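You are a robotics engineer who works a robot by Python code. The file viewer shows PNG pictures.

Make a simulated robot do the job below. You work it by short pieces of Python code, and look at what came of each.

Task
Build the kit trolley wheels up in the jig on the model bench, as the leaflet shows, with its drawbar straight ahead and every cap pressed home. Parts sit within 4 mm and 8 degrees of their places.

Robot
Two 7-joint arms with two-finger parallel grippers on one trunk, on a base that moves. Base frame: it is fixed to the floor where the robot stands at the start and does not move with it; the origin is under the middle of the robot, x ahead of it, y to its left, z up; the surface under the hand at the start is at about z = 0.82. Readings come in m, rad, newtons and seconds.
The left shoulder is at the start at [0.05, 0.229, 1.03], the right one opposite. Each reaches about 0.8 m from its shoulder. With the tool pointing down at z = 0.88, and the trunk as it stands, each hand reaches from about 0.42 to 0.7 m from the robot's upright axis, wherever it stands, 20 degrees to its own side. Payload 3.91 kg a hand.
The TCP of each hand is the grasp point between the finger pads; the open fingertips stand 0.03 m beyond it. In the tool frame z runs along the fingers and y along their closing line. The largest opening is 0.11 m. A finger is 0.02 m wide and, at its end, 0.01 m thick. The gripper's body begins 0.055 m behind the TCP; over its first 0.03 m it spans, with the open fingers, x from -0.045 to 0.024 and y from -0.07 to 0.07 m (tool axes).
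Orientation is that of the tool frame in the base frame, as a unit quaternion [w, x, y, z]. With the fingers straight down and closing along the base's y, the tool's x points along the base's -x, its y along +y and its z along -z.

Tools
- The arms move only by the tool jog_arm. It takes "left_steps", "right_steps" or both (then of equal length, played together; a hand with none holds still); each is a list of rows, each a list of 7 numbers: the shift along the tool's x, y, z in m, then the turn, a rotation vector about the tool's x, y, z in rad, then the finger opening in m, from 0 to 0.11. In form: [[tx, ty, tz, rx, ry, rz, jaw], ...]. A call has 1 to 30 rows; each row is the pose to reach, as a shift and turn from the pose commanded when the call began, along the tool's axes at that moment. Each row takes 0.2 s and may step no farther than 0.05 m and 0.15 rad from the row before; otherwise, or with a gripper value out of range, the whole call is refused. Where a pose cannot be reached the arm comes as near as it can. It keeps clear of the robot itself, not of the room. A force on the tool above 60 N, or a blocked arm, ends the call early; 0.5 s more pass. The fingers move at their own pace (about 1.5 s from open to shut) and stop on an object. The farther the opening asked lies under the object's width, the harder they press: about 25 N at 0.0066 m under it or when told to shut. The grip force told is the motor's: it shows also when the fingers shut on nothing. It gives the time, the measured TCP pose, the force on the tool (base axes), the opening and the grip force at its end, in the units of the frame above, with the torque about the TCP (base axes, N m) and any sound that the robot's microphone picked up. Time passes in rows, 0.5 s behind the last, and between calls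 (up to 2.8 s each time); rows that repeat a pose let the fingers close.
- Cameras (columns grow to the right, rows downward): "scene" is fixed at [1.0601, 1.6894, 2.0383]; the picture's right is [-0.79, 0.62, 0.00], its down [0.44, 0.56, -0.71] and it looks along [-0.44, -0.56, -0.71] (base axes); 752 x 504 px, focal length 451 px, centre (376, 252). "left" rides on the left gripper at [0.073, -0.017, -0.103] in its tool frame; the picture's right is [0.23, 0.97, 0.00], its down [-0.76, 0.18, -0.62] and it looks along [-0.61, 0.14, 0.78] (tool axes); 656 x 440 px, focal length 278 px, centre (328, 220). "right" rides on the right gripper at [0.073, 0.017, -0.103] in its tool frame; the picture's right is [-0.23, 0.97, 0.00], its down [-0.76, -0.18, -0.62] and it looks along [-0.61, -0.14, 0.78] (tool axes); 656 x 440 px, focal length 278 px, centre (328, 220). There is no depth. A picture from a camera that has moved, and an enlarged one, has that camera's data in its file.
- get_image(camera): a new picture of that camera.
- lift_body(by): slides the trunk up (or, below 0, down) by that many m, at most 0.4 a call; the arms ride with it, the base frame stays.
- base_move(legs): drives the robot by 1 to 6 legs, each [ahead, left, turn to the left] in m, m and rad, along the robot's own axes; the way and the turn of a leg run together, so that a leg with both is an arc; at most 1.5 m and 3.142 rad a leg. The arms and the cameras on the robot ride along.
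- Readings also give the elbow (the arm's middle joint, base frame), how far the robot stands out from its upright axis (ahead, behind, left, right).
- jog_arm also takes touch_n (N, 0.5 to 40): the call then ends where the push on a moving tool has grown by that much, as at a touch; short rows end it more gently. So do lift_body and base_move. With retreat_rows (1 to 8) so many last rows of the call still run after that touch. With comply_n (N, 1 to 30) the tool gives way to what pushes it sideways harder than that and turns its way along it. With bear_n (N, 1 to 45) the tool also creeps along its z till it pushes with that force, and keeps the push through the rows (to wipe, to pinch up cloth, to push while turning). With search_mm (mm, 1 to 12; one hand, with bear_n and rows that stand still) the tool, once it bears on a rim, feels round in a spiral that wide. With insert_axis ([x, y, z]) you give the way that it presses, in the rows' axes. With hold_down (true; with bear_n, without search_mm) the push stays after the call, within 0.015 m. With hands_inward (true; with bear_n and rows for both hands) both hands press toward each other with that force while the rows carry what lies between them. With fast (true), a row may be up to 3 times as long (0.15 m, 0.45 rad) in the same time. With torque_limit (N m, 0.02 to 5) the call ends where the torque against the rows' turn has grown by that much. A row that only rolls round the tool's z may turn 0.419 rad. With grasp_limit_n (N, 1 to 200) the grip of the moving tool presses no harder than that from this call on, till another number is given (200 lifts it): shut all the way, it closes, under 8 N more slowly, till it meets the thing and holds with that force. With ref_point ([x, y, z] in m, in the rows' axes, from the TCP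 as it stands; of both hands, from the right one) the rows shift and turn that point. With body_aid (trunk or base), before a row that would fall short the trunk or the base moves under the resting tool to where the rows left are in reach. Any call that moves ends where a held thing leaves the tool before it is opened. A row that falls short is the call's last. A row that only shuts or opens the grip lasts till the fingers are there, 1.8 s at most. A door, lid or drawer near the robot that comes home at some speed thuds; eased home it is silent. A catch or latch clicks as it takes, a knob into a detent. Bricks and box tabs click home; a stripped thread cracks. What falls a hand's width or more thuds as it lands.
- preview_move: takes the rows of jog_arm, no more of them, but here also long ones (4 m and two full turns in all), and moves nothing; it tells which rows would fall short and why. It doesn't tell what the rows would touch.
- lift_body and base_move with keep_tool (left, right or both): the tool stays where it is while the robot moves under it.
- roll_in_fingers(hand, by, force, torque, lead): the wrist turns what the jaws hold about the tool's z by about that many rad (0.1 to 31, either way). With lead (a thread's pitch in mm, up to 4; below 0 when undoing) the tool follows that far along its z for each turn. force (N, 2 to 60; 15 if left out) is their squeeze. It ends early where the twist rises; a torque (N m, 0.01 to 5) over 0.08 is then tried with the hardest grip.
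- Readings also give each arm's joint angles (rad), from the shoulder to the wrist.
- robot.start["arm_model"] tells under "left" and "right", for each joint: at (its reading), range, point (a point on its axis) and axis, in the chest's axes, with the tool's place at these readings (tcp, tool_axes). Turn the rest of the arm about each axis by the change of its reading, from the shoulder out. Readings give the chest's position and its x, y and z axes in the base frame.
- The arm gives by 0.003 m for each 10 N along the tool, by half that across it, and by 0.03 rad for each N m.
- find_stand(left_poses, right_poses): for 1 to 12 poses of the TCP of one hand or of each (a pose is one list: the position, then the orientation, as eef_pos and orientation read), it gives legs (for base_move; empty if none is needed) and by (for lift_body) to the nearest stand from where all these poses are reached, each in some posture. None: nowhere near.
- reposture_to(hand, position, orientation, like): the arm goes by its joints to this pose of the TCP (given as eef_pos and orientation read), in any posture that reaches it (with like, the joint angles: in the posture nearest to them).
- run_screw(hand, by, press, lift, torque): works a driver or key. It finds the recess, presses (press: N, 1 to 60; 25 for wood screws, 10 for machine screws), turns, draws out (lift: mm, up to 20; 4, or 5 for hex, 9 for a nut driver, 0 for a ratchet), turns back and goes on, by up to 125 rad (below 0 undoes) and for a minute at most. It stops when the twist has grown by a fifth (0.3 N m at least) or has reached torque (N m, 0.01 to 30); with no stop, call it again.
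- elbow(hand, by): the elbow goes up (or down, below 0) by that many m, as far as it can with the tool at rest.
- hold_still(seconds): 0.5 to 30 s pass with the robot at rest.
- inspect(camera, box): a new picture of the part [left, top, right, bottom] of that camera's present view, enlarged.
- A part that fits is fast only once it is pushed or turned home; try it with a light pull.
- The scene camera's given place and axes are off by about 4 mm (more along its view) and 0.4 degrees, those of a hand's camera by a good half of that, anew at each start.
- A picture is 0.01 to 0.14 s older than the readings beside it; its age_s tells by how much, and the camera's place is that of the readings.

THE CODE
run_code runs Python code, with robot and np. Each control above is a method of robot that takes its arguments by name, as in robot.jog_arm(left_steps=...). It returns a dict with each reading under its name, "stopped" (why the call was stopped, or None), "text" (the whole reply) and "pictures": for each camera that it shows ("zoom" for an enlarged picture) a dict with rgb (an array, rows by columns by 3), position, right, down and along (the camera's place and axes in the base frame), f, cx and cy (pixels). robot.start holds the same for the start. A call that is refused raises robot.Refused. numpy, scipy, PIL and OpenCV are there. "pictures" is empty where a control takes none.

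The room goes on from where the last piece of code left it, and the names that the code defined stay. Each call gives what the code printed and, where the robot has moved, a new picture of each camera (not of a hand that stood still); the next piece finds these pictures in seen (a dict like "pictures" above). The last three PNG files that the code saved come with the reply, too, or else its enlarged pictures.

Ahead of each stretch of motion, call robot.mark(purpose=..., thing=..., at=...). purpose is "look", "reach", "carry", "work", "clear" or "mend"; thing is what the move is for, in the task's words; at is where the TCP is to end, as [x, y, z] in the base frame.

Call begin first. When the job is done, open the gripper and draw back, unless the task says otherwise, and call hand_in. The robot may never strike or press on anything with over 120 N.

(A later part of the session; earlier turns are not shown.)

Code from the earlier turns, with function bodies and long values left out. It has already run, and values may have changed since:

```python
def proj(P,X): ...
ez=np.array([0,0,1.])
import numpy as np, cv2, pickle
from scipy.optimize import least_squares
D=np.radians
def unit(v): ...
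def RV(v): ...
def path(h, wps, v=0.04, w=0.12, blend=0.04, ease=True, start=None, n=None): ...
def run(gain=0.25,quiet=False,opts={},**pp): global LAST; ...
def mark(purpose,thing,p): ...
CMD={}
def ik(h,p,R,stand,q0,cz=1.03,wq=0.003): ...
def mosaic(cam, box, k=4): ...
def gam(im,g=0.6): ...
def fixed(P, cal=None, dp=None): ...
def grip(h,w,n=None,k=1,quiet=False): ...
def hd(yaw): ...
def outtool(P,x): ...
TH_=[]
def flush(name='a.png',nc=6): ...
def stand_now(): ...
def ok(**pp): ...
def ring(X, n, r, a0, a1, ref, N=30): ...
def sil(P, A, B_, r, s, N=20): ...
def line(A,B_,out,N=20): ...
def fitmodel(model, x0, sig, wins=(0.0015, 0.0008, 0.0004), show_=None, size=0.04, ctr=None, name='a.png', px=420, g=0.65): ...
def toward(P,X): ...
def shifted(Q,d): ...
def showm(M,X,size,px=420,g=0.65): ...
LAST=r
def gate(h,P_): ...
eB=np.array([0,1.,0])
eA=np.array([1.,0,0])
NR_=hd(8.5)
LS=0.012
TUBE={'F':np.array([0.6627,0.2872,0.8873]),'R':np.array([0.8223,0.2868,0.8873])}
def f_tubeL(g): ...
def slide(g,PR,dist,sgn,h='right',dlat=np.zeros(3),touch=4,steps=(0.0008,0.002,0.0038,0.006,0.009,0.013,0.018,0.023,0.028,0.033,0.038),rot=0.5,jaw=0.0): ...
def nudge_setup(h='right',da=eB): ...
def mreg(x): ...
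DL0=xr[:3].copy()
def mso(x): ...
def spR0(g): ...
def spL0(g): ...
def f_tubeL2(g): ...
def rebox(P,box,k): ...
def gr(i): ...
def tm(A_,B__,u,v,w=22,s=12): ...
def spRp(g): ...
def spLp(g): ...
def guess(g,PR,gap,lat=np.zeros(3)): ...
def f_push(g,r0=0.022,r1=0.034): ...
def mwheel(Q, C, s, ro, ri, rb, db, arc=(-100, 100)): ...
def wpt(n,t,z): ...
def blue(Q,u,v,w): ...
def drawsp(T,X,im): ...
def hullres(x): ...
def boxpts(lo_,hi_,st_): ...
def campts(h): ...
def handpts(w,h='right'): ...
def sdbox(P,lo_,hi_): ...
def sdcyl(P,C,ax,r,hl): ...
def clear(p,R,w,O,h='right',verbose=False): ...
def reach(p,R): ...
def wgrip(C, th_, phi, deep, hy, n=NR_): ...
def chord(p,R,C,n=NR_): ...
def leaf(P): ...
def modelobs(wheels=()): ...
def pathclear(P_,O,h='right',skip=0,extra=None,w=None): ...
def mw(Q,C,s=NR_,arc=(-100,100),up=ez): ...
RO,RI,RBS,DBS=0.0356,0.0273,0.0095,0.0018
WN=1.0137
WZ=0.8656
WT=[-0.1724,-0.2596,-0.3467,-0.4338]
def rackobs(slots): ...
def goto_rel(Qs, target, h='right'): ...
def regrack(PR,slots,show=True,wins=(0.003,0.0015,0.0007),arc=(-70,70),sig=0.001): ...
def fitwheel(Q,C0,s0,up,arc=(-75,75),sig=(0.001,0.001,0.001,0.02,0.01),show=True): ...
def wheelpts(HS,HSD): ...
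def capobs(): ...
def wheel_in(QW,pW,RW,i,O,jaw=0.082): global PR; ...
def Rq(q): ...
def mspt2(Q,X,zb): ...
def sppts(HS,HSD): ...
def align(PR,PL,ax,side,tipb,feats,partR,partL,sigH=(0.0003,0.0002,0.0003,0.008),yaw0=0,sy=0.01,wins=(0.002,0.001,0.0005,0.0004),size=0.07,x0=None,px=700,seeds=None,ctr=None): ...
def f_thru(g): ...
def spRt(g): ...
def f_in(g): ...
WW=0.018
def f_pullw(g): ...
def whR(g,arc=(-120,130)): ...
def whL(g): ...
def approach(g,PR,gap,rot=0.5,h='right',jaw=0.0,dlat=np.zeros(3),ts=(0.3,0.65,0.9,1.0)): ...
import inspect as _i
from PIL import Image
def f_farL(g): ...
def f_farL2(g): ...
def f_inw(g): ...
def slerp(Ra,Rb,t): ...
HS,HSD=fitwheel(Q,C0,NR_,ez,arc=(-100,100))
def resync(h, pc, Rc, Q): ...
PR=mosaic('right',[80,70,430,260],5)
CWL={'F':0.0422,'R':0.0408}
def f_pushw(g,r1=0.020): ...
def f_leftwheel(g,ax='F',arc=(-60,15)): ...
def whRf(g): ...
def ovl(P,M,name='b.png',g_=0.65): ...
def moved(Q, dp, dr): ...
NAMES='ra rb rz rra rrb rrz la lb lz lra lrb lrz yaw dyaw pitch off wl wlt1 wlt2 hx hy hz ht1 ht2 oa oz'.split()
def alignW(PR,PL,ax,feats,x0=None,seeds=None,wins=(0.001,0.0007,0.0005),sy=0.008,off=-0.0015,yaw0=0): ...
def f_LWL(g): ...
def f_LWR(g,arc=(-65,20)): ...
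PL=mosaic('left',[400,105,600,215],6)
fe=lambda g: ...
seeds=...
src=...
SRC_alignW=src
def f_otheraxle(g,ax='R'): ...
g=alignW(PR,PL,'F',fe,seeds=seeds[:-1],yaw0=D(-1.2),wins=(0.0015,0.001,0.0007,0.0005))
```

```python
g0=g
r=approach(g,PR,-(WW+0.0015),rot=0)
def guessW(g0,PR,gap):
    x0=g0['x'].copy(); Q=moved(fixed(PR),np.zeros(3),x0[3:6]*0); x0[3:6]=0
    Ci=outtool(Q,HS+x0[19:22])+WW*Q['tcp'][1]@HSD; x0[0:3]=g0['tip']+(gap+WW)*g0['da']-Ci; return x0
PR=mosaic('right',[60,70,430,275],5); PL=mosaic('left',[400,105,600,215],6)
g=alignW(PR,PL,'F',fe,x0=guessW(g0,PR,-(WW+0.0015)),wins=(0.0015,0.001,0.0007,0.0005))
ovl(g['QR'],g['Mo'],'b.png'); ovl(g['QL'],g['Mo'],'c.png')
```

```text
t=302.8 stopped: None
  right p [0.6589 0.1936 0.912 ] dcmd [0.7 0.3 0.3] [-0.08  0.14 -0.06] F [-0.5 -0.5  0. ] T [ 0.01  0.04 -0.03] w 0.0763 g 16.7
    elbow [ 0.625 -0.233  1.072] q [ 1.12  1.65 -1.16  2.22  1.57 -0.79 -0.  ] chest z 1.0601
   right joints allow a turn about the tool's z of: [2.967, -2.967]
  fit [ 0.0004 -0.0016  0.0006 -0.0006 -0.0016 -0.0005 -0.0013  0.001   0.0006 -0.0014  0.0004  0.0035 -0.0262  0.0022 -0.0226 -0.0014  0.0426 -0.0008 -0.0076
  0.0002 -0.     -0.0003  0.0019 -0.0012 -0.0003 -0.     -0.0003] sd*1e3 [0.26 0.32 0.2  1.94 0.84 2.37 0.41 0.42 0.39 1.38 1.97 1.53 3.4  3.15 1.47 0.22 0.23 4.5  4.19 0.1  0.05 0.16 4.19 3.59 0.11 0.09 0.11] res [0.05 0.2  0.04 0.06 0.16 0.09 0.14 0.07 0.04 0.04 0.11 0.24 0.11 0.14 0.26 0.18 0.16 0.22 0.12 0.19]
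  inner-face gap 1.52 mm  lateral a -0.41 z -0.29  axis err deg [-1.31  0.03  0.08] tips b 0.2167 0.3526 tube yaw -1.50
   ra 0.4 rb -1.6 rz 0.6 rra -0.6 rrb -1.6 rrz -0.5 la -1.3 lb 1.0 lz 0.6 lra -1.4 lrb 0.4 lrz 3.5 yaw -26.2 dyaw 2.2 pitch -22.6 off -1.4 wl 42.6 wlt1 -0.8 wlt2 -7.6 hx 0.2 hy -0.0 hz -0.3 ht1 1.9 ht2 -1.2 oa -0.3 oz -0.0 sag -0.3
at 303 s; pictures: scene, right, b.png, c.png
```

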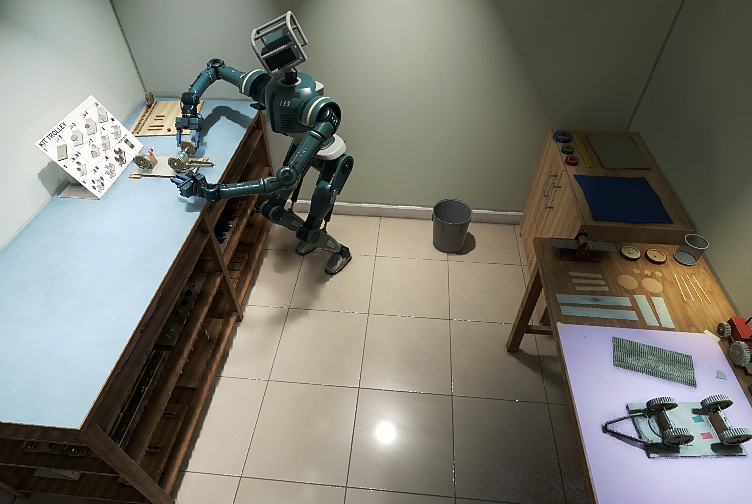

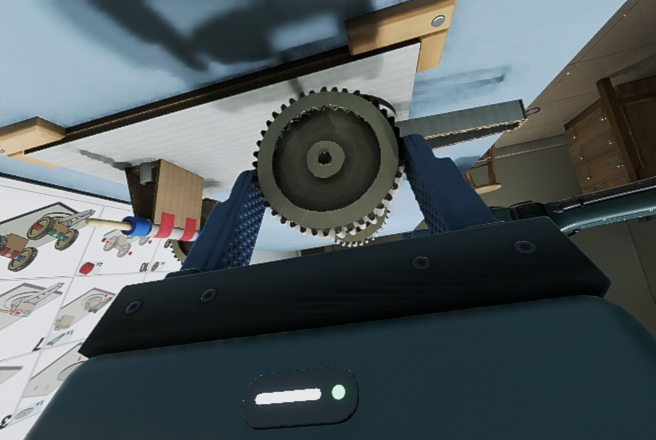

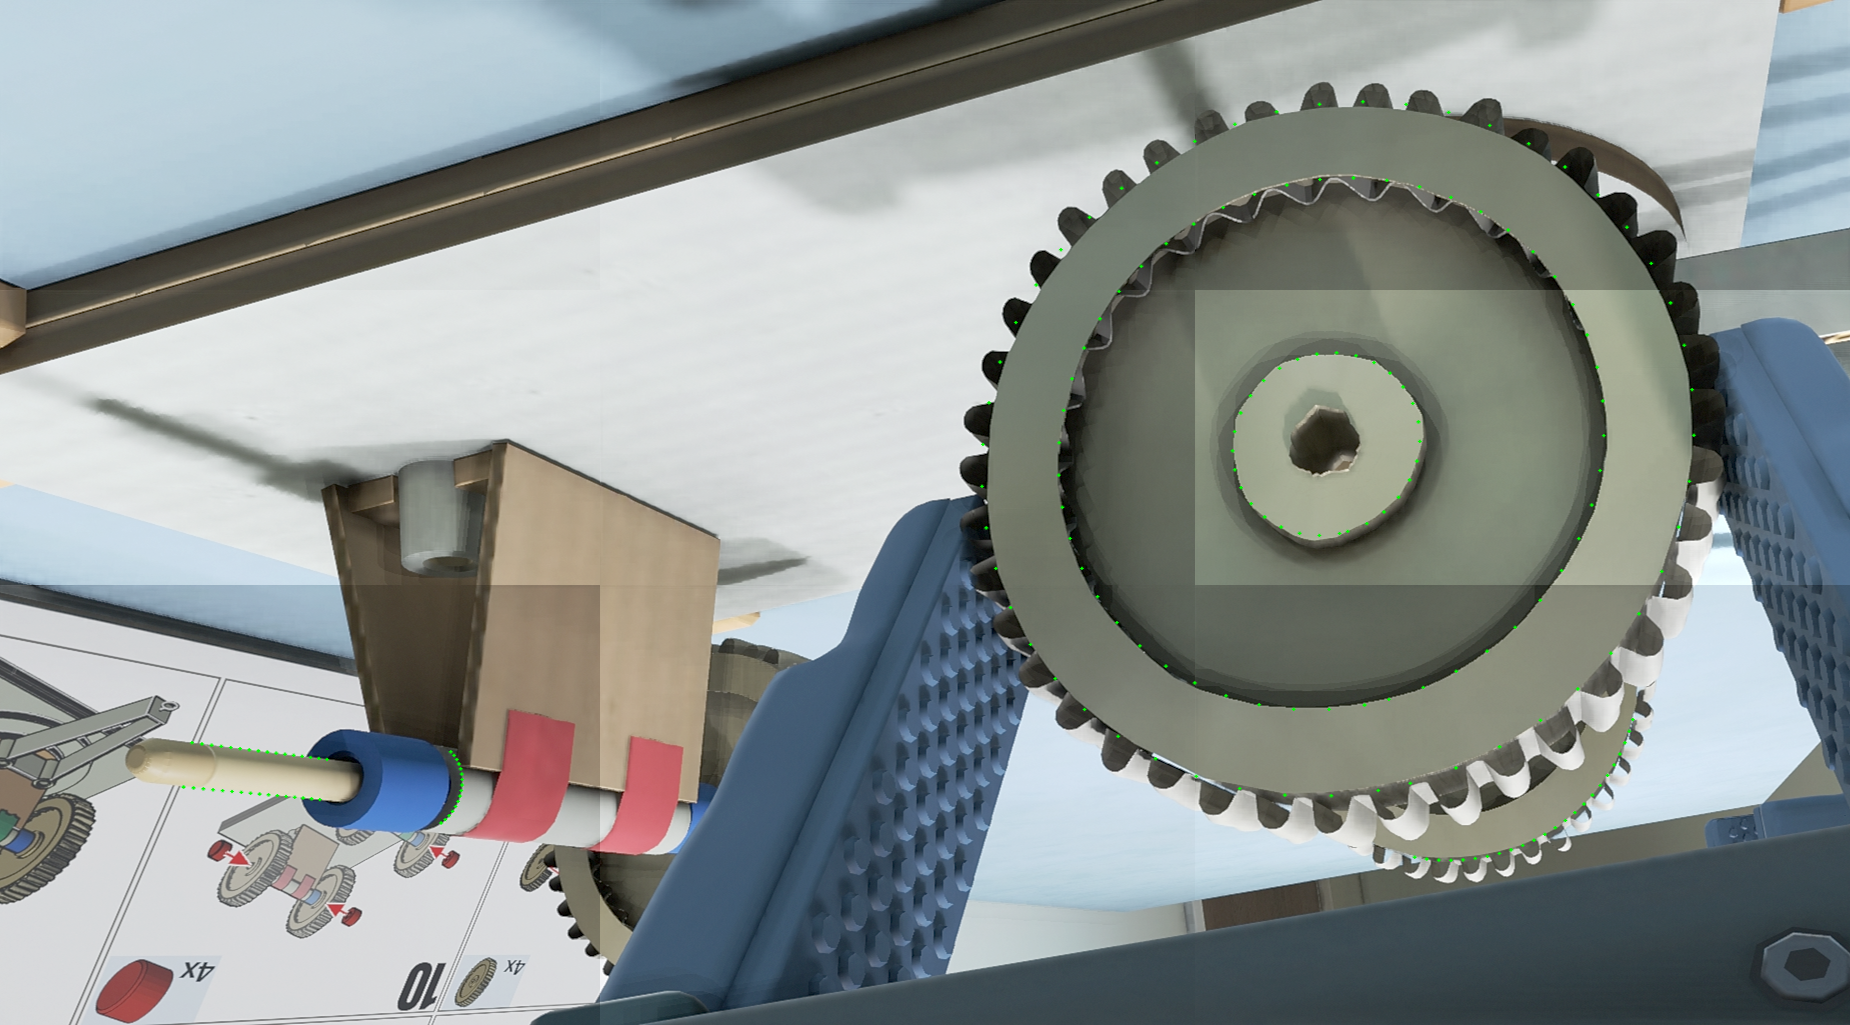

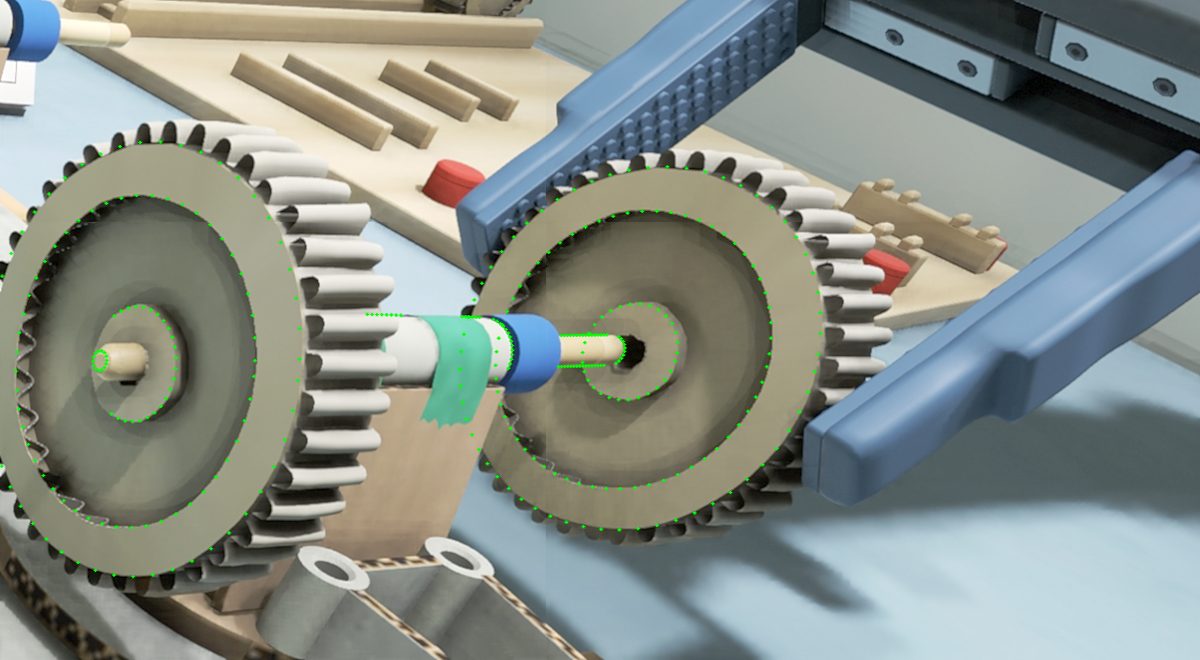

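```python
g0=g
r=slide(g,PR,0.011,1,rot=0,dlat=0.2*g['lat'])
PR=mosaic('right',[40,70,430,275],5); PL=mosaic('left',[400,105,600,215],6)
def whLp(g,arc=(-110,110)):
    Q,s=g['QL'],g['s']; C=g['C']+WW*s; w=toward(Q,C)
    return [(Q,ring(C,s,RI,*arc,w,50),{}),(Q,ring(C,s,RO,*arc,w,50),{})]
fe2=lambda g:f_tubeL(g)[:2]+f_LWR(g)+f_otheraxle(g)+whRf(g)+whLp(g)+f_LWL(g)
g=alignW(PR,PL,'F',fe2,x0=guessW(g0,PR,g0['gap']+0.011),wins=(0.0015,0.001,0.0007,0.0005))
ovl(g['QR'],g['Mo'],'b.png'); ovl(g['QL'],g['Mo'],'c.png'); print('rem',(g['E']-g['C'])@eB-WW-LS)
```

```text
t=304.2 stopped: None
  right p [0.6601 0.2046 0.9118] dcmd [0.4 0.  0.5] [-0.03 -0.03 -0.02] F [-0.1  0.1  0.1] T [-0.01  0.01  0.02] w 0.0763 g 16.9
    elbow [ 0.632 -0.226  1.063] q [ 1.12  1.6  -1.15  2.2   1.55 -0.81  0.02] chest z 1.0601
   right joints allow a turn about the tool's z of: [2.967, -2.967]
  fit [ 0.0009 -0.0009  0.0005  0.0005  0.0005  0.0002 -0.0015  0.0015  0.0008 -0.0016  0.0004  0.0034 -0.0252  0.0024 -0.0217 -0.001   0.0427  0.0031 -0.0036
  0.0001 -0.0001 -0.0003  0.0007 -0.0016 -0.0003 -0.     -0.0003] sd*1e3 [0.26 0.31 0.21 2.13 1.13 2.43 0.45 0.54 0.43 1.57 1.97 1.64 4.04 3.76 2.14 0.39 0.34 5.48 4.89 0.1  0.05 0.16 4.47 3.72 0.14 0.17 0.13] res [0.07 0.08 0.15 0.11 0.03 0.03 0.13 0.25 0.09 0.11 0.27 0.17 0.22 0.23 0.23]
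  inner-face gap -9.27 mm  lateral a 0.69 z -0.18  axis err deg [-1.38  0.03  0.12] tips b 0.2170 0.3529 tube yaw -1.45
   ra 0.9 rb -0.9 rz 0.5 rra 0.5 rrb 0.5 rrz 0.2 la -1.5 lb 1.5 lz 0.8 lra -1.6 lrb 0.4 lrz 3.4 yaw -25.2 dyaw 2.4 pitch -21.7 off -1.0 wl 42.7 wlt1 3.1 wlt2 -3.6 hx 0.1 hy -0.1 hz -0.3 ht1 0.7 ht2 -1.6 oa -0.3 oz -0.0 sag -0.3
rem 0.019755949884334042
at 304 s; pictures: scene, right, b.png, c.png
```

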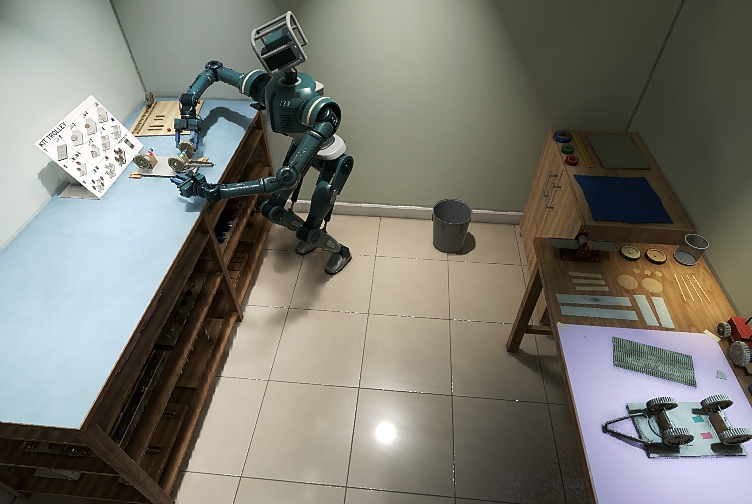

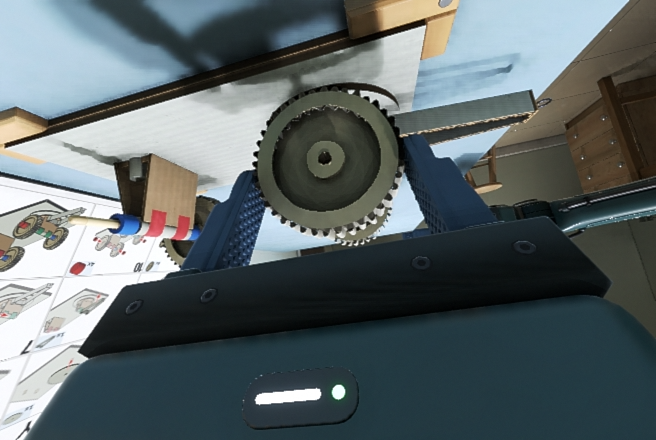

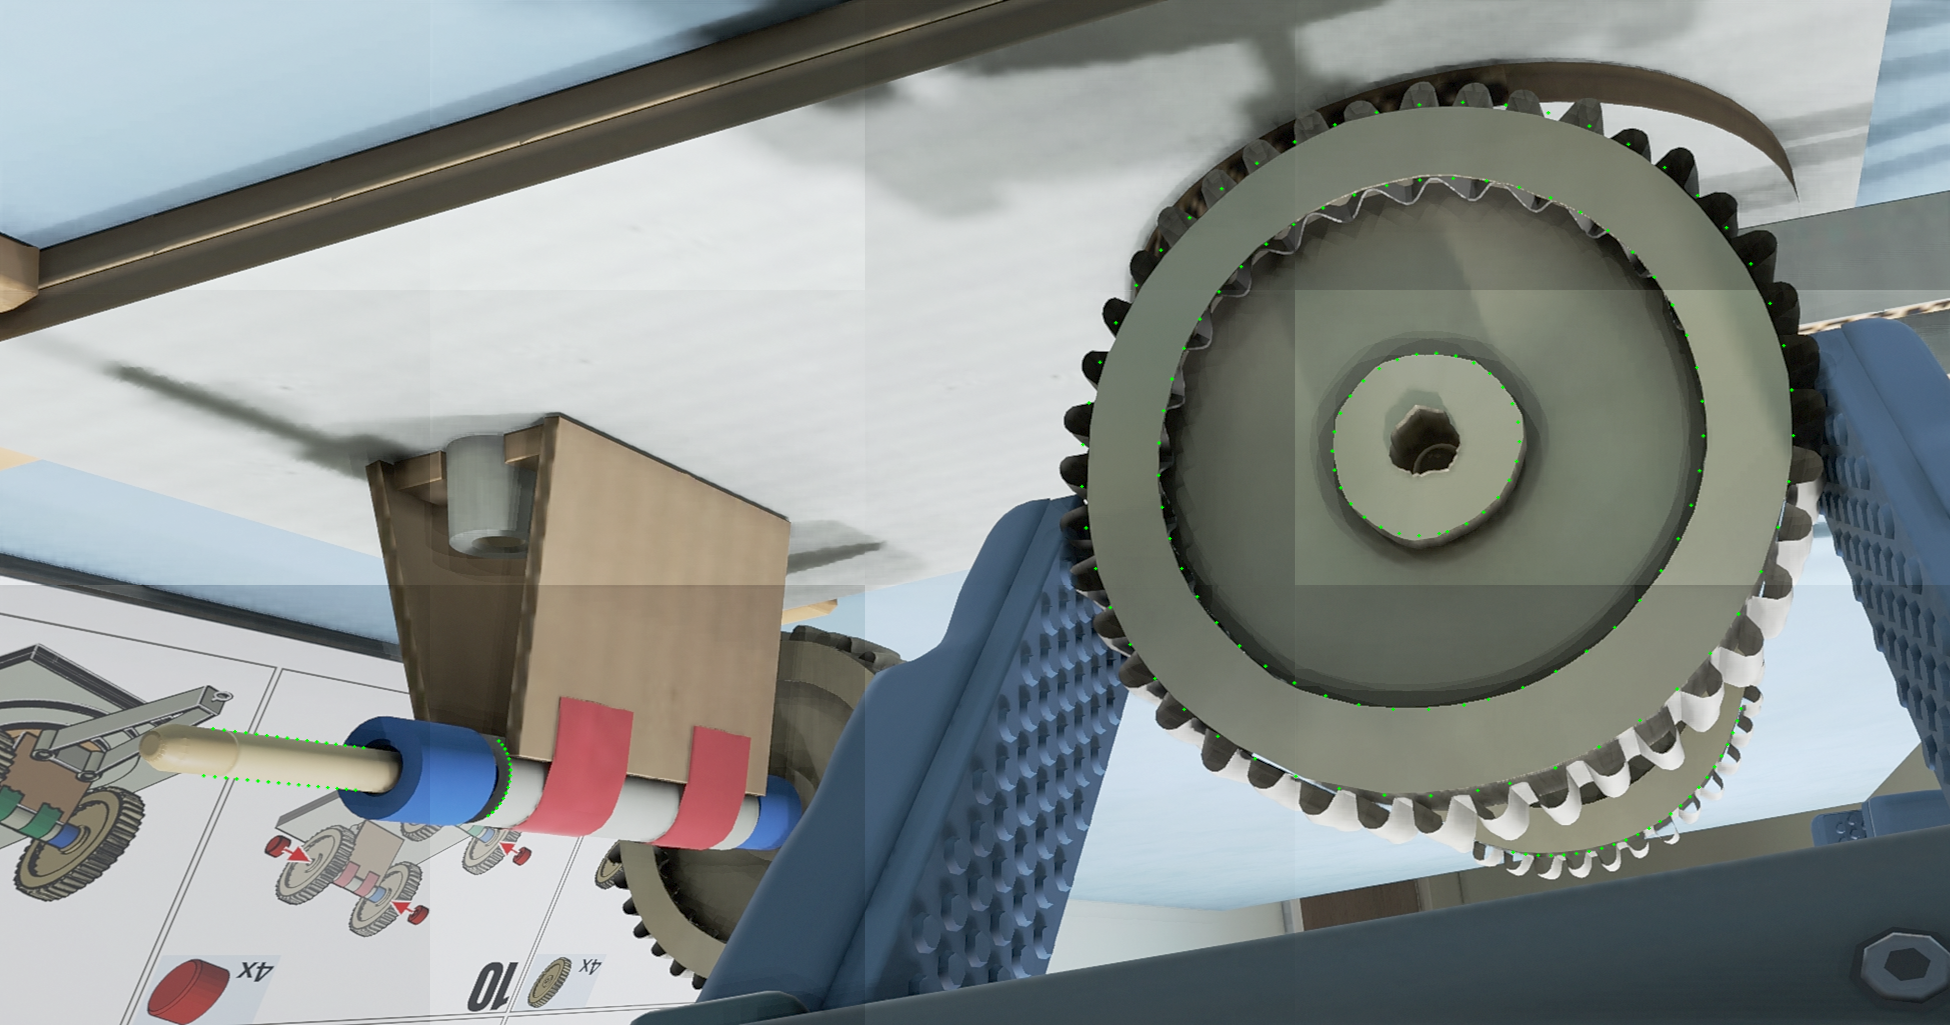

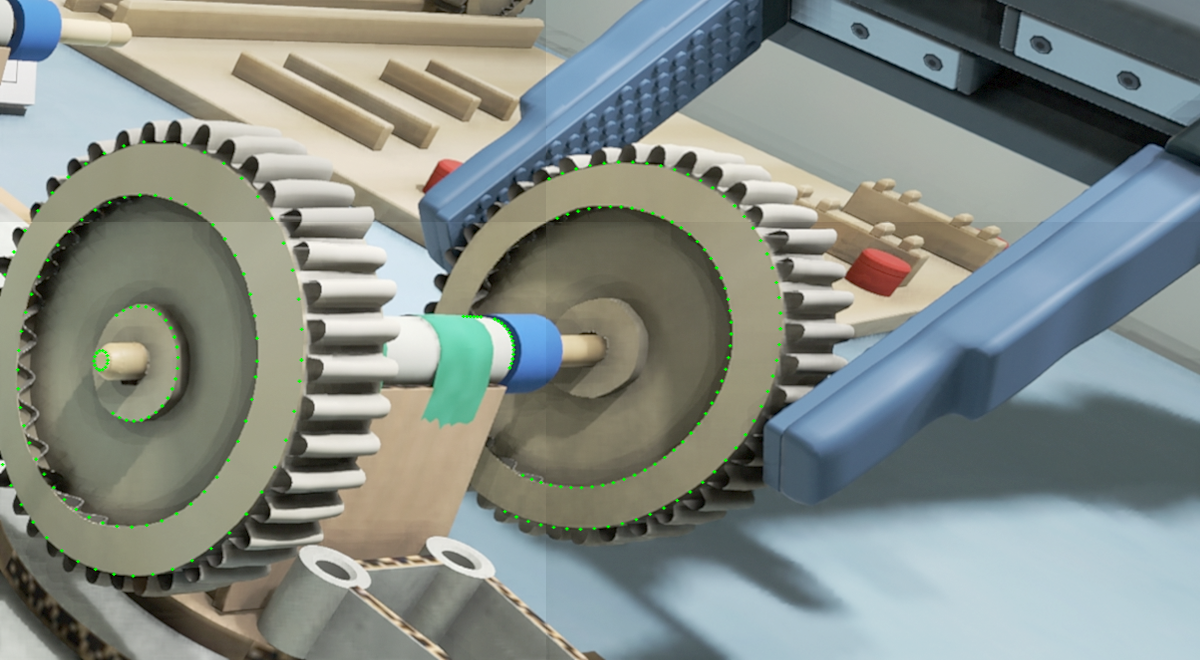

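```python
g0=g; rem=(g['E']-g['C'])@eB-WW-LS
r=slide(g,PR,rem-0.0015,1,rot=0,dlat=0.3*g['lat'],touch=3,steps=(0.001,0.004,0.008,0.012,0.015))
PR=mosaic('right',[20,70,430,275],4); PL=mosaic('left',[400,105,600,215],6)
g=alignW(PR,PL,'F',fe2,x0=guessW(g0,PR,g0['gap']+rem-0.0015),wins=(0.0015,0.001,0.0007,0.0005))
ovl(g['QR'],g['Mo'],'b.png'); ovl(g['QL'],g['Mo'],'c.png'); print('rem',(g['E']-g['C'])@eB-WW-LS)
```

```text
t=305.8 stopped: None
  right p [0.6605 0.2218 0.9127] dcmd [ 0.6 -0.3  1.9] [-0.03  0.11 -0.  ] F [-0.4 -0.3  0.5] T [-0.03  0.02 -0.01] w 0.0763 g 16.5
    elbow [ 0.642 -0.203  1.056] q [ 1.12  1.53 -1.14  2.17  1.5  -0.84  0.07] chest z 1.0601
   right joints allow a turn about the tool's z of: [2.793, -2.967]
  fit [ 0.001  -0.002  -0.0005 -0.0012  0.0001  0.0011 -0.0014  0.0017  0.0009 -0.0013  0.0003  0.0031 -0.0293  0.002  -0.0221 -0.0009  0.0429  0.0011 -0.0047
 -0.     -0.0001 -0.0001 -0.0019 -0.0019 -0.0003 -0.0001 -0.0002] sd*1e3 [0.25 0.31 0.2  2.22 1.15 2.53 0.45 0.54 0.43 1.57 1.97 1.67 3.97 3.76 2.17 0.38 0.33 5.3  4.62 0.1  0.05 0.16 4.51 3.71 0.14 0.17 0.13] res [0.07 0.08 0.13 0.11 0.05 0.03 0.14 0.27 0.12 0.12 0.25 0.16 0.2  0.17 0.22]
  inner-face gap -27.28 mm  lateral a 0.38 z 0.11  axis err deg [-1.58  0.04 -0.17] tips b 0.2171 0.3530 tube yaw -1.68
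   ra 1.0 rb -2.0 rz -0.5 rra -1.2 rrb 0.1 rrz 1.1 la -1.4 lb 1.7 lz 0.9 lra -1.3 lrb 0.3 lrz 3.1 yaw -29.3 dyaw 2.0 pitch -22.1 off -0.9 wl 42.9 wlt1 1.1 wlt2 -4.7 hx -0.0 hy -0.1 hz -0.1 ht1 -1.9 ht2 -1.9 oa -0.3 oz -0.1 sag -0.2
rem 0.001627490261366743
at 306 s; pictures: scene, right, b.png, c.png
```

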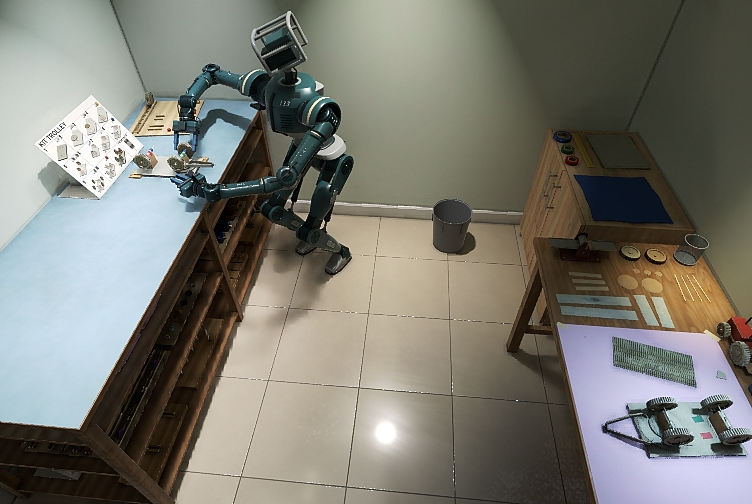

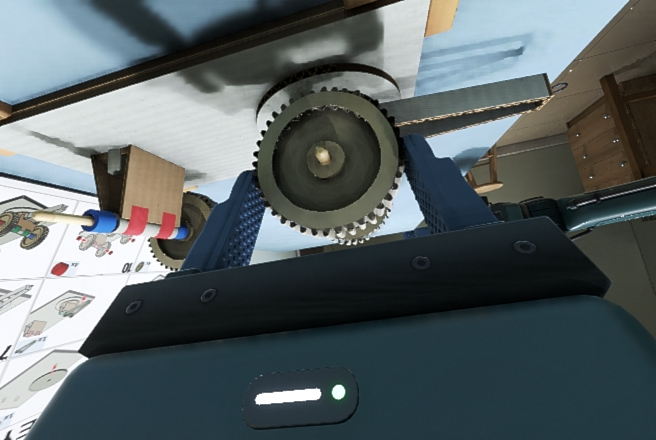

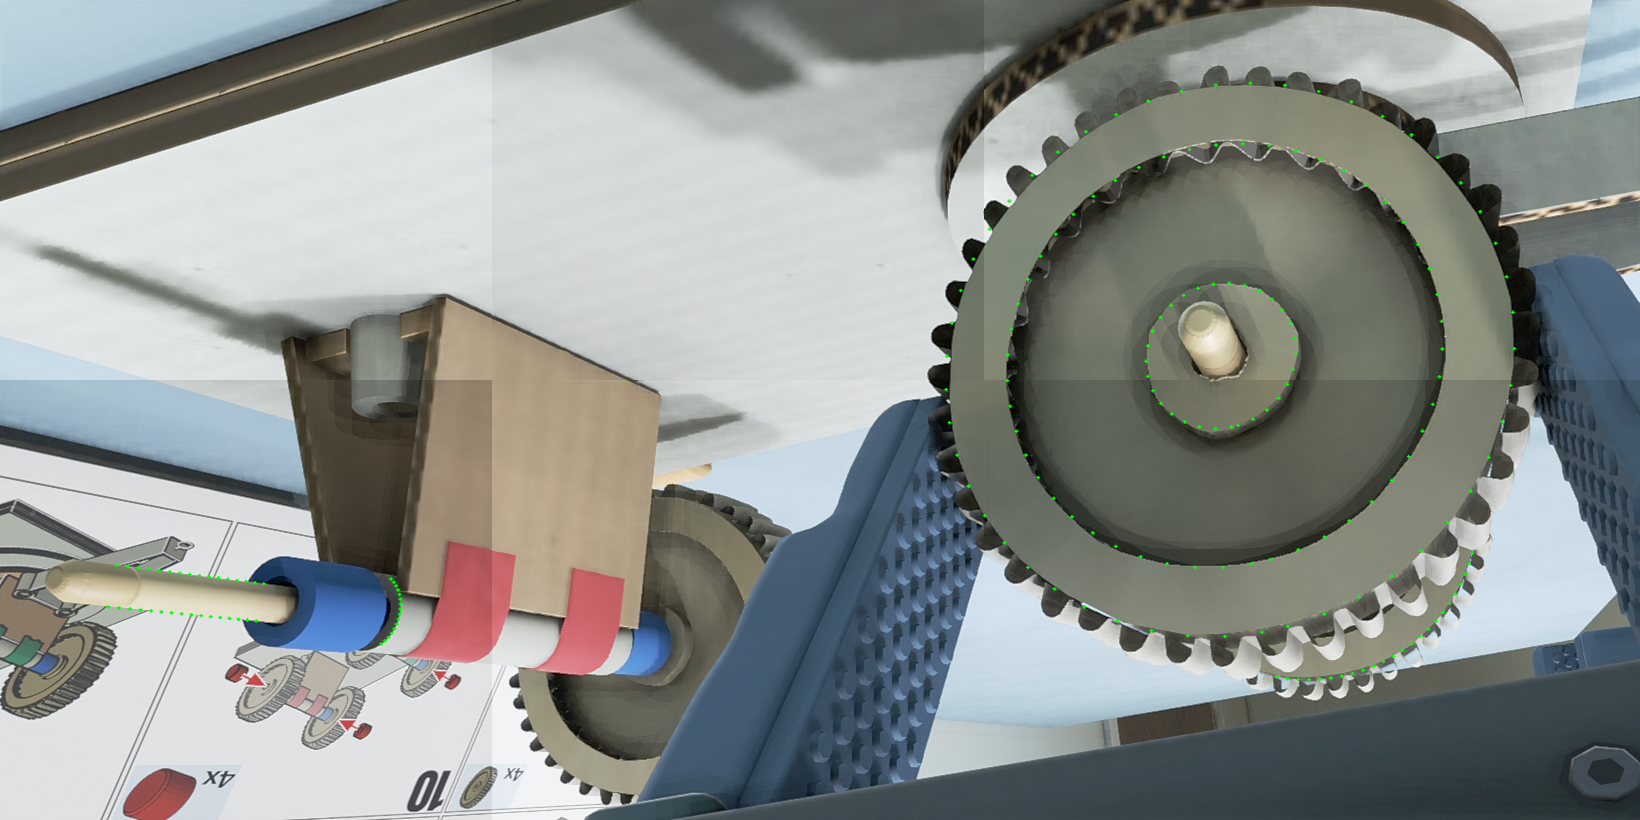

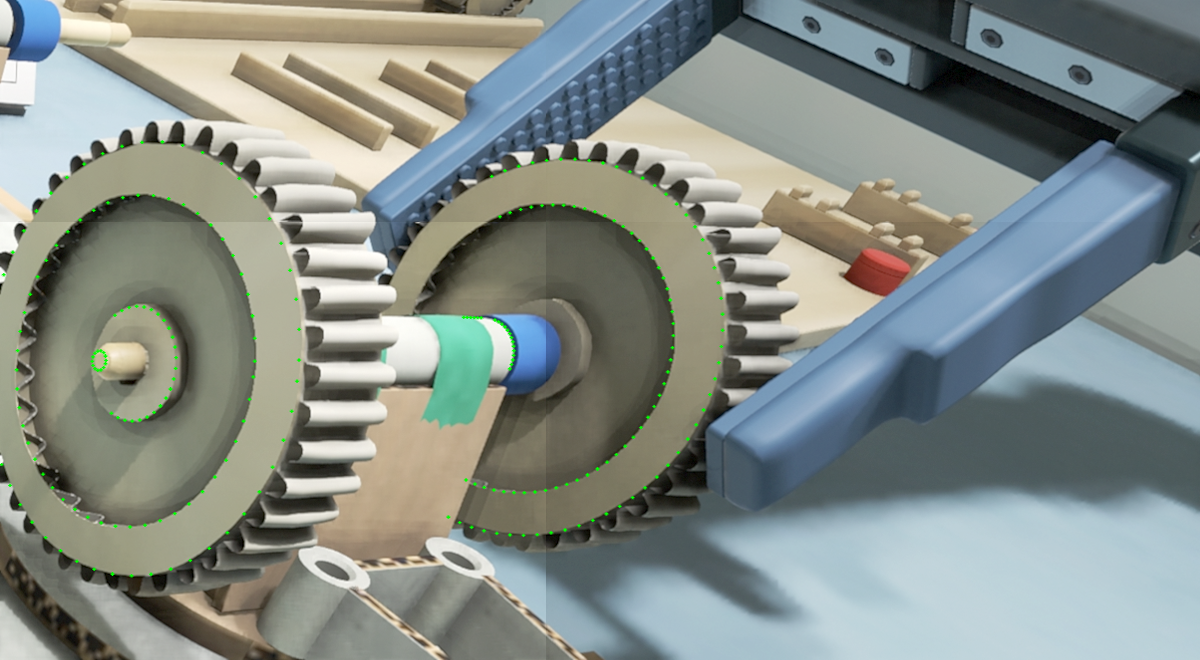

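```python
p0,R0=CMD['right']; z0=R0[:,2]
C4=wpt(WN+0.009,WT[3],WZ)
O={**modelobs(wheels=(('R',1),('F',1),('F',-1))),**rackobs((3,)),**capobs()}
for th,phi,hy in ((48,25,0.006),(44,22,0.005),(40,22,0.005),(44,15,0.004)):
    pW,RW=wgrip(C4,th,phi,0.0125,hy); ph=pW-0.038*RW[:,2]
    print(th,phi,round(reach(pW,RW),3),np.round(chord(pW,RW,C4),1)); clear(pW,RW,0.085,O,verbose=True)
    P_=path('right',[(p0-0.05*z0,R0,0.088),(np.array([0.80,-0.02,0.975]),slerp(R0,RW,0.5),0.085),(ph-0.05*RW[:,2]+[0,0,0.005],RW,0.085),(ph,RW,0.085)])
    gate('right',P_); gate('right',P_+[(pW,RW,0.085)]); pathclear(P_,O)
Image.fromarray(PL['rgb'][:10,:10]).save('pl.png')
```

```text
48 25 0.581 [-8.   5.8]
    [(np.float64(3.6), 'f+', 'front rail'), (np.float64(3.7), 'f+', 'w4'), (np.float64(3.7), 'f-', 'w4'), (np.float64(4.7), 'f+', 'rear rail')]
  model right rows 19 elbow min b -0.324 min z 1.06 margin 0.27 err 0.0000 [ 1.06  1.78 -1.34  1.03  1.24 -0.71  0.18]
  model right rows 20 elbow min b -0.324 min z 1.06 margin 0.27 err 0.0001 [ 1.06  1.64 -1.36  0.78  1.36 -0.64  0.02]
  clear [(3.2, 0, 'f-', 'wheelF-1'), (8.2, 0, 'f+', 'wheelF-1'), (15.0, 18, 'f+', 'w4'), (15.0, 18, 'f-', 'w4'), (24.3, 18, 'f+', 'front rail'), (35.1, 0, 'f-', 'bearerF')]
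44 22 0.578 [-8.   7.5]
    [(np.float64(3.7), 'f+', 'w4'), (np.float64(3.7), 'f-', 'w4'), (np.float64(4.1), 'f+', 'front rail'), (np.float64(5.3), 'f+', 'rear rail')]
  model right rows 19 elbow min b -0.328 min z 1.06 margin 0.26 err 0.0000 [ 1.12  1.82 -1.44  1.06  1.29 -0.59  0.19]
  model right rows 20 elbow min b -0.328 min z 1.06 margin 0.26 err 0.0001 [ 1.13  1.68 -1.49  0.81  1.46 -0.53  0.  ]
  clear [(3.2, 0, 'f-', 'wheelF-1'), (8.2, 0, 'f+', 'wheelF-1'), (14.4, 18, 'f+', 'w4'), (14.4, 18, 'f-', 'w4'), (24.1, 18, 'f+', 'front rail'), (35.2, 0, 'f-', 'bearerF')]
40 22 0.573 [-8.  8.]
    [(np.float64(3.3), 'f+', 'front rail'), (np.float64(3.7), 'f-', 'w4'), (np.float64(3.7), 'f+', 'w4'), (np.float64(4.7), 'f+', 'rear rail')]
  model right rows 19 elbow min b -0.331 min z 1.06 margin 0.26 err 0.0000 [ 1.18  1.85 -1.53  1.11  1.22 -0.49  0.26]
  model right rows 20 elbow min b -0.331 min z 1.06 margin 0.26 err 0.0001 [ 1.19  1.71 -1.6   0.86  1.44 -0.42  0.06]
  clear [(3.2, 0, 'f-', 'wheelF-1'), (8.2, 0, 'f+', 'wheelF-1'), (14.2, 18, 'f+', 'w4'), (14.2, 18, 'f-', 'w4'), (22.3, 18, 'f+', 'front rail'), (32.9, 18, 'f+', 'tray')]
44 15 0.586 [-8.  8.]
    [(np.float64(3.7), 'f+', 'w4'), (np.float64(3.7), 'f-', 'w4'), (np.float64(7.9), 'f+', 'front rail'), (np.float64(8.6), 'f+', 'rear rail')]
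  model right rows 19 elbow min b -0.330 min z 1.06 margin 0.27 err 0.0000 [ 1.17  1.82 -1.46  0.99  1.53 -0.59  0.01]
  model right rows 20 elbow min b -0.330 min z 1.06 margin 0.27 err 0.0001 [ 1.18  1.66 -1.53  0.72  1.73 -0.54 -0.19]
  clear [(3.2, 0, 'f-', 'wheelF-1'), (8.2, 0, 'f+', 'wheelF-1'), (13.9, 18, 'f+', 'w4'), (13.9, 18, 'f-', 'w4'), (29.1, 18, 'f+', 'front rail'), (35.3, 0, 'f-', 'bearerF')]
at 306 s; pictures: pl.png
```

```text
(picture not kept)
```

```python
def elbows(h,P_):
    q=np.array(LAST[h+'_joint angles']); st_=stand_now(); cz=LAST['chest position'][2]; E=[]
    for p,R,j in P_:
        q,e,el=ik(h,p,R,st_,q,cz); E.append(el)
    return np.array(E)
pW,RW=wgrip(C4,48,25,0.0135,0.006); ph=pW-0.038*RW[:,2]; print(chord(pW,RW,C4)); clear(pW,RW,0.084,O,verbose=True)
for via,t,back in (([0.80,-0.02,0.975],0.5,0.05),([0.88,0.0,0.965],0.55,0.03),([0.90,0.0,0.965],0.75,0.02),([0.86,0.03,0.965],0.8,0.02)):
    P_=path('right',[(p0-0.05*z0,R0,0.088),(np.array(via),slerp(R0,RW,t),0.085),(ph-back*RW[:,2]+[0,0,0.005],RW,0.084),(ph,RW,0.084)])
    E=elbows('right',P_+[(pW,RW,0)]); print(np.round(E[:,1],3)); pathclear(P_,O,skip=1)
Image.fromarray(PL['rgb'][:10,:10]).save('pl.png')
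```

```text
(np.float64(-7.0), np.float64(6.750000000000001))
    [(np.float64(3.2), 'f-', 'w4'), (np.float64(3.2), 'f+', 'w4'), (np.float64(4.2), 'f+', 'rear rail'), (np.float64(4.5), 'f+', 'front rail')]
[-0.214 -0.232 -0.256 -0.276 -0.292 -0.305 -0.314 -0.32  -0.323 -0.324 -0.323 -0.32  -0.317 -0.311 -0.304 -0.295 -0.281 -0.268 -0.261 -0.232]
  clear [(14.2, 1, 'f+', 'wheelF-1'), (14.2, 18, 'f+', 'w4'), (14.2, 18, 'f-', 'w4'), (19.0, 1, 'f-', 'wheelF-1'), (24.1, 18, 'f+', 'front rail'), (36.4, 18, 'f+', 'tray')]
[-0.214 -0.23  -0.25  -0.264 -0.274 -0.281 -0.285 -0.287 -0.287 -0.288 -0.292 -0.294 -0.295 -0.295 -0.292 -0.287 -0.278 -0.268 -0.261 -0.232]
  clear [(12.5, 1, 'f+', 'wheelF-1'), (14.2, 18, 'f+', 'w4'), (14.2, 18, 'f-', 'w4'), (19.4, 1, 'f-', 'wheelF-1'), (24.1, 18, 'f+', 'front rail'), (36.4, 18, 'f+', 'tray')]
[-0.213 -0.229 -0.246 -0.257 -0.265 -0.27  -0.273 -0.275 -0.274 -0.272 -0.268 -0.268 -0.273 -0.279 -0.283 -0.285 -0.284 -0.281 -0.275 -0.268 -0.261 -0.232]
  clear [(12.3, 1, 'f+', 'wheelF-1'), (14.2, 20, 'f+', 'w4'), (14.2, 20, 'f-', 'w4'), (17.7, 1, 'f-', 'wheelF-1'), (24.1, 20, 'f+', 'front rail'), (36.4, 20, 'f+', 'tray')]
[-0.214 -0.229 -0.244 -0.253 -0.259 -0.263 -0.265 -0.265 -0.264 -0.261 -0.257 -0.257 -0.265 -0.275 -0.282 -0.286 -0.288 -0.287 -0.284 -0.277 -0.268 -0.262
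 -0.232]
  clear [(13.0, 1, 'f+', 'wheelF-1'), (14.2, 21, 'f+', 'w4'), (14.2, 21, 'f-', 'w4'), (17.7, 1, 'f-', 'wheelF-1'), (24.1, 21, 'f+', 'front rail'), (36.4, 21, 'f+', 'tray')]
at 306 s; pictures: pl.png
```

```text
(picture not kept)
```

```python
P_=path('right',[(p0-0.055*z0,R0,0.088),(np.array([0.89,0.0,0.965]),slerp(R0,RW,0.65),0.085),(ph-0.025*RW[:,2]+[0,0,0.005],RW,0.084),(ph,RW,0.084)])
assert gate('right',P_) and ok(right=P_)
mark('clear','wheel',p0-0.055*z0)
grip('right',0.088)
mark('reach','wheel',pW)
r=run(gain=0,right=P_)
def regrack(PR,slots,show=True,wins=(0.003,0.0015,0.0007),arc=(-70,70),sig=0.001):
    Q0=fixed(PR)
    def f(x):
        Q=shifted(Q0,x); M=[]
        for i in slots: M+=mw(Q,wpt(WN,WT[i],WZ),arc=arc)
        return M+[(Q,line(wpt(1.0069,WT[slots[0]]+0.04,0.8268),wpt(1.0069,WT[slots[0]]-0.03,0.8268),-NR_),{})]
    x=fitmodel(f,np.zeros(3),[sig]*3,wins=wins)
    if show: showm(f(x),wpt(WN,WT[slots[0]],WZ),0.15,900)
    return shifted(Q0,x)
PR=mosaic('right',[180,20,480,280],4); TH_.clear(); QW=regrack(PR,(3,),arc=(-100,100))
PL=mosaic('left',[380,50,580,215],5); TH_.append(cv2.resize(PL['rgb'],(1091,900))[:,100:1000].copy()); flush()
print('off',np.round((QW['tcp'][0]-ph)@RW*1000,1), QW['tcp'][0]-fixed(PR)['tcp'][0])
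```

```text
model right rows 20 elbow min b -0.290 min z 1.06 margin 0.29 err 0.0000 [ 1.06  1.78 -1.33  1.03  1.24 -0.71  0.18]
t=306.5 stopped: None
  right p [0.6606 0.2217 0.9129] dcmd [ 0.7 -0.4  2.1] [0.05 0.03 0.08] F [-0.4 -0.4  0.4] T [0.04 0.01 0.03] w 0.0886 g 0.1
    elbow [ 0.642 -0.203  1.056] q [ 1.12  1.53 -1.14  2.17  1.5  -0.84  0.07] chest z 1.0601
   right joints allow a turn about the tool's z of: [2.793, -2.967]
t=311.0 stopped: None
  right p [ 1.0334 -0.2624  0.9106] dcmd [ 0.1  0.3 -0.7] [ 0.14 -0.06  0.08] F [-0.  -0.7  0.1] T [-0.01  0.01  0.05] w 0.0841 g 0.0
    elbow [ 0.603 -0.259  1.082] q [ 1.03  1.77 -1.31  1.    1.26 -0.7   0.17] chest z 1.0589
   right joints allow a turn about the tool's z of: [2.793, -3.142]
  fit [-0.0018 -0.0012 -0.0016] sd*1e3 [0.15 0.06 0.08] res [0.14 0.23 0.15 0.06]
off [2.  1.3 0.8] [-0.00175481 -0.00121097 -0.00155326]
at 311 s; pictures: scene, right, a.png
```

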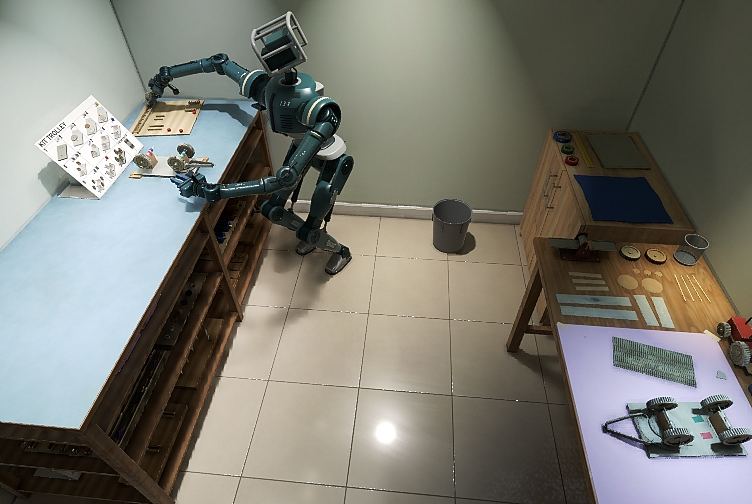

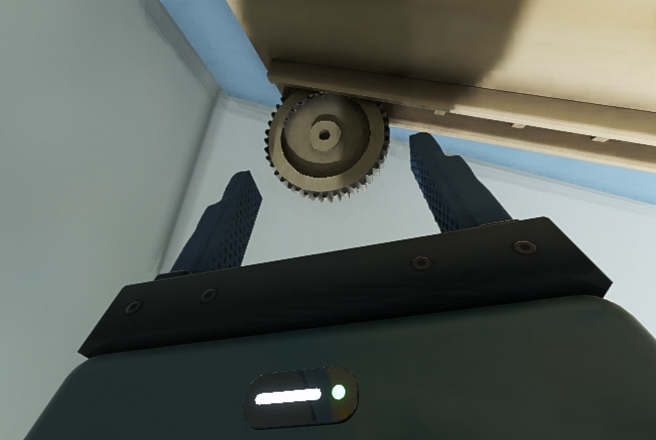

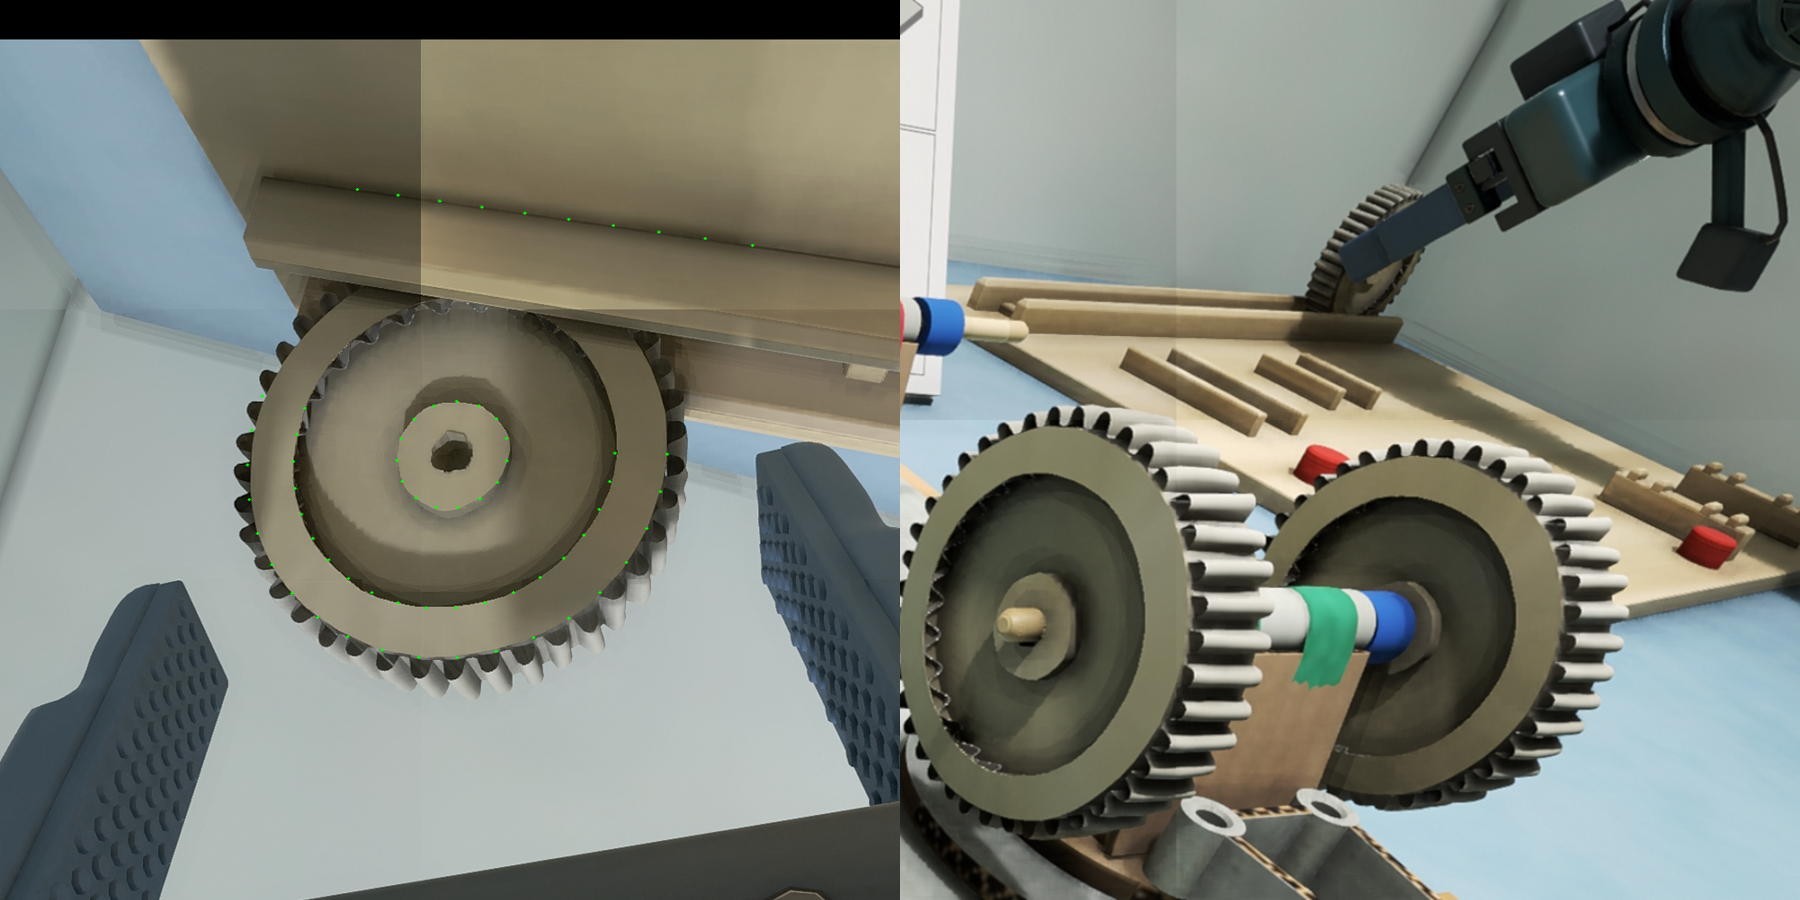

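```python
Q=wheel_in(QW,pW,RW,3,O,jaw=0.084)
```

```text
t=313.1 stopped: None
  right p [ 1.0606 -0.271   0.8874] dcmd [ 0.4 -0.3  1.7] [0.13 0.22 0.07] F [-0.3 -0.1 -0.1] T [-0.01 -0.01  0.02] w 0.0841 g 0.0
    elbow [ 0.63  -0.225  1.062] q [ 1.03  1.62 -1.31  0.72  1.38 -0.65 -0.04] chest z 1.0589
   right joints allow a turn about the tool's z of: [2.967, -2.967]
  fit [-0.0006 -0.001  -0.0009] sd*1e3 [0.12 0.05 0.06] res [0.11 0.17 0.1  0.08]
off (tool axes) [ 0.4 -0.4 -0.2] chord [-7.8  6.5]
    [(np.float64(2.9), 'f+', 'w4'), (np.float64(3.4), 'f-', 'w4'), (np.float64(4.0), 'f+', 'front rail'), (np.float64(4.6), 'f+', 'rear rail')]
at 313 s; pictures: scene, right, a.png
```

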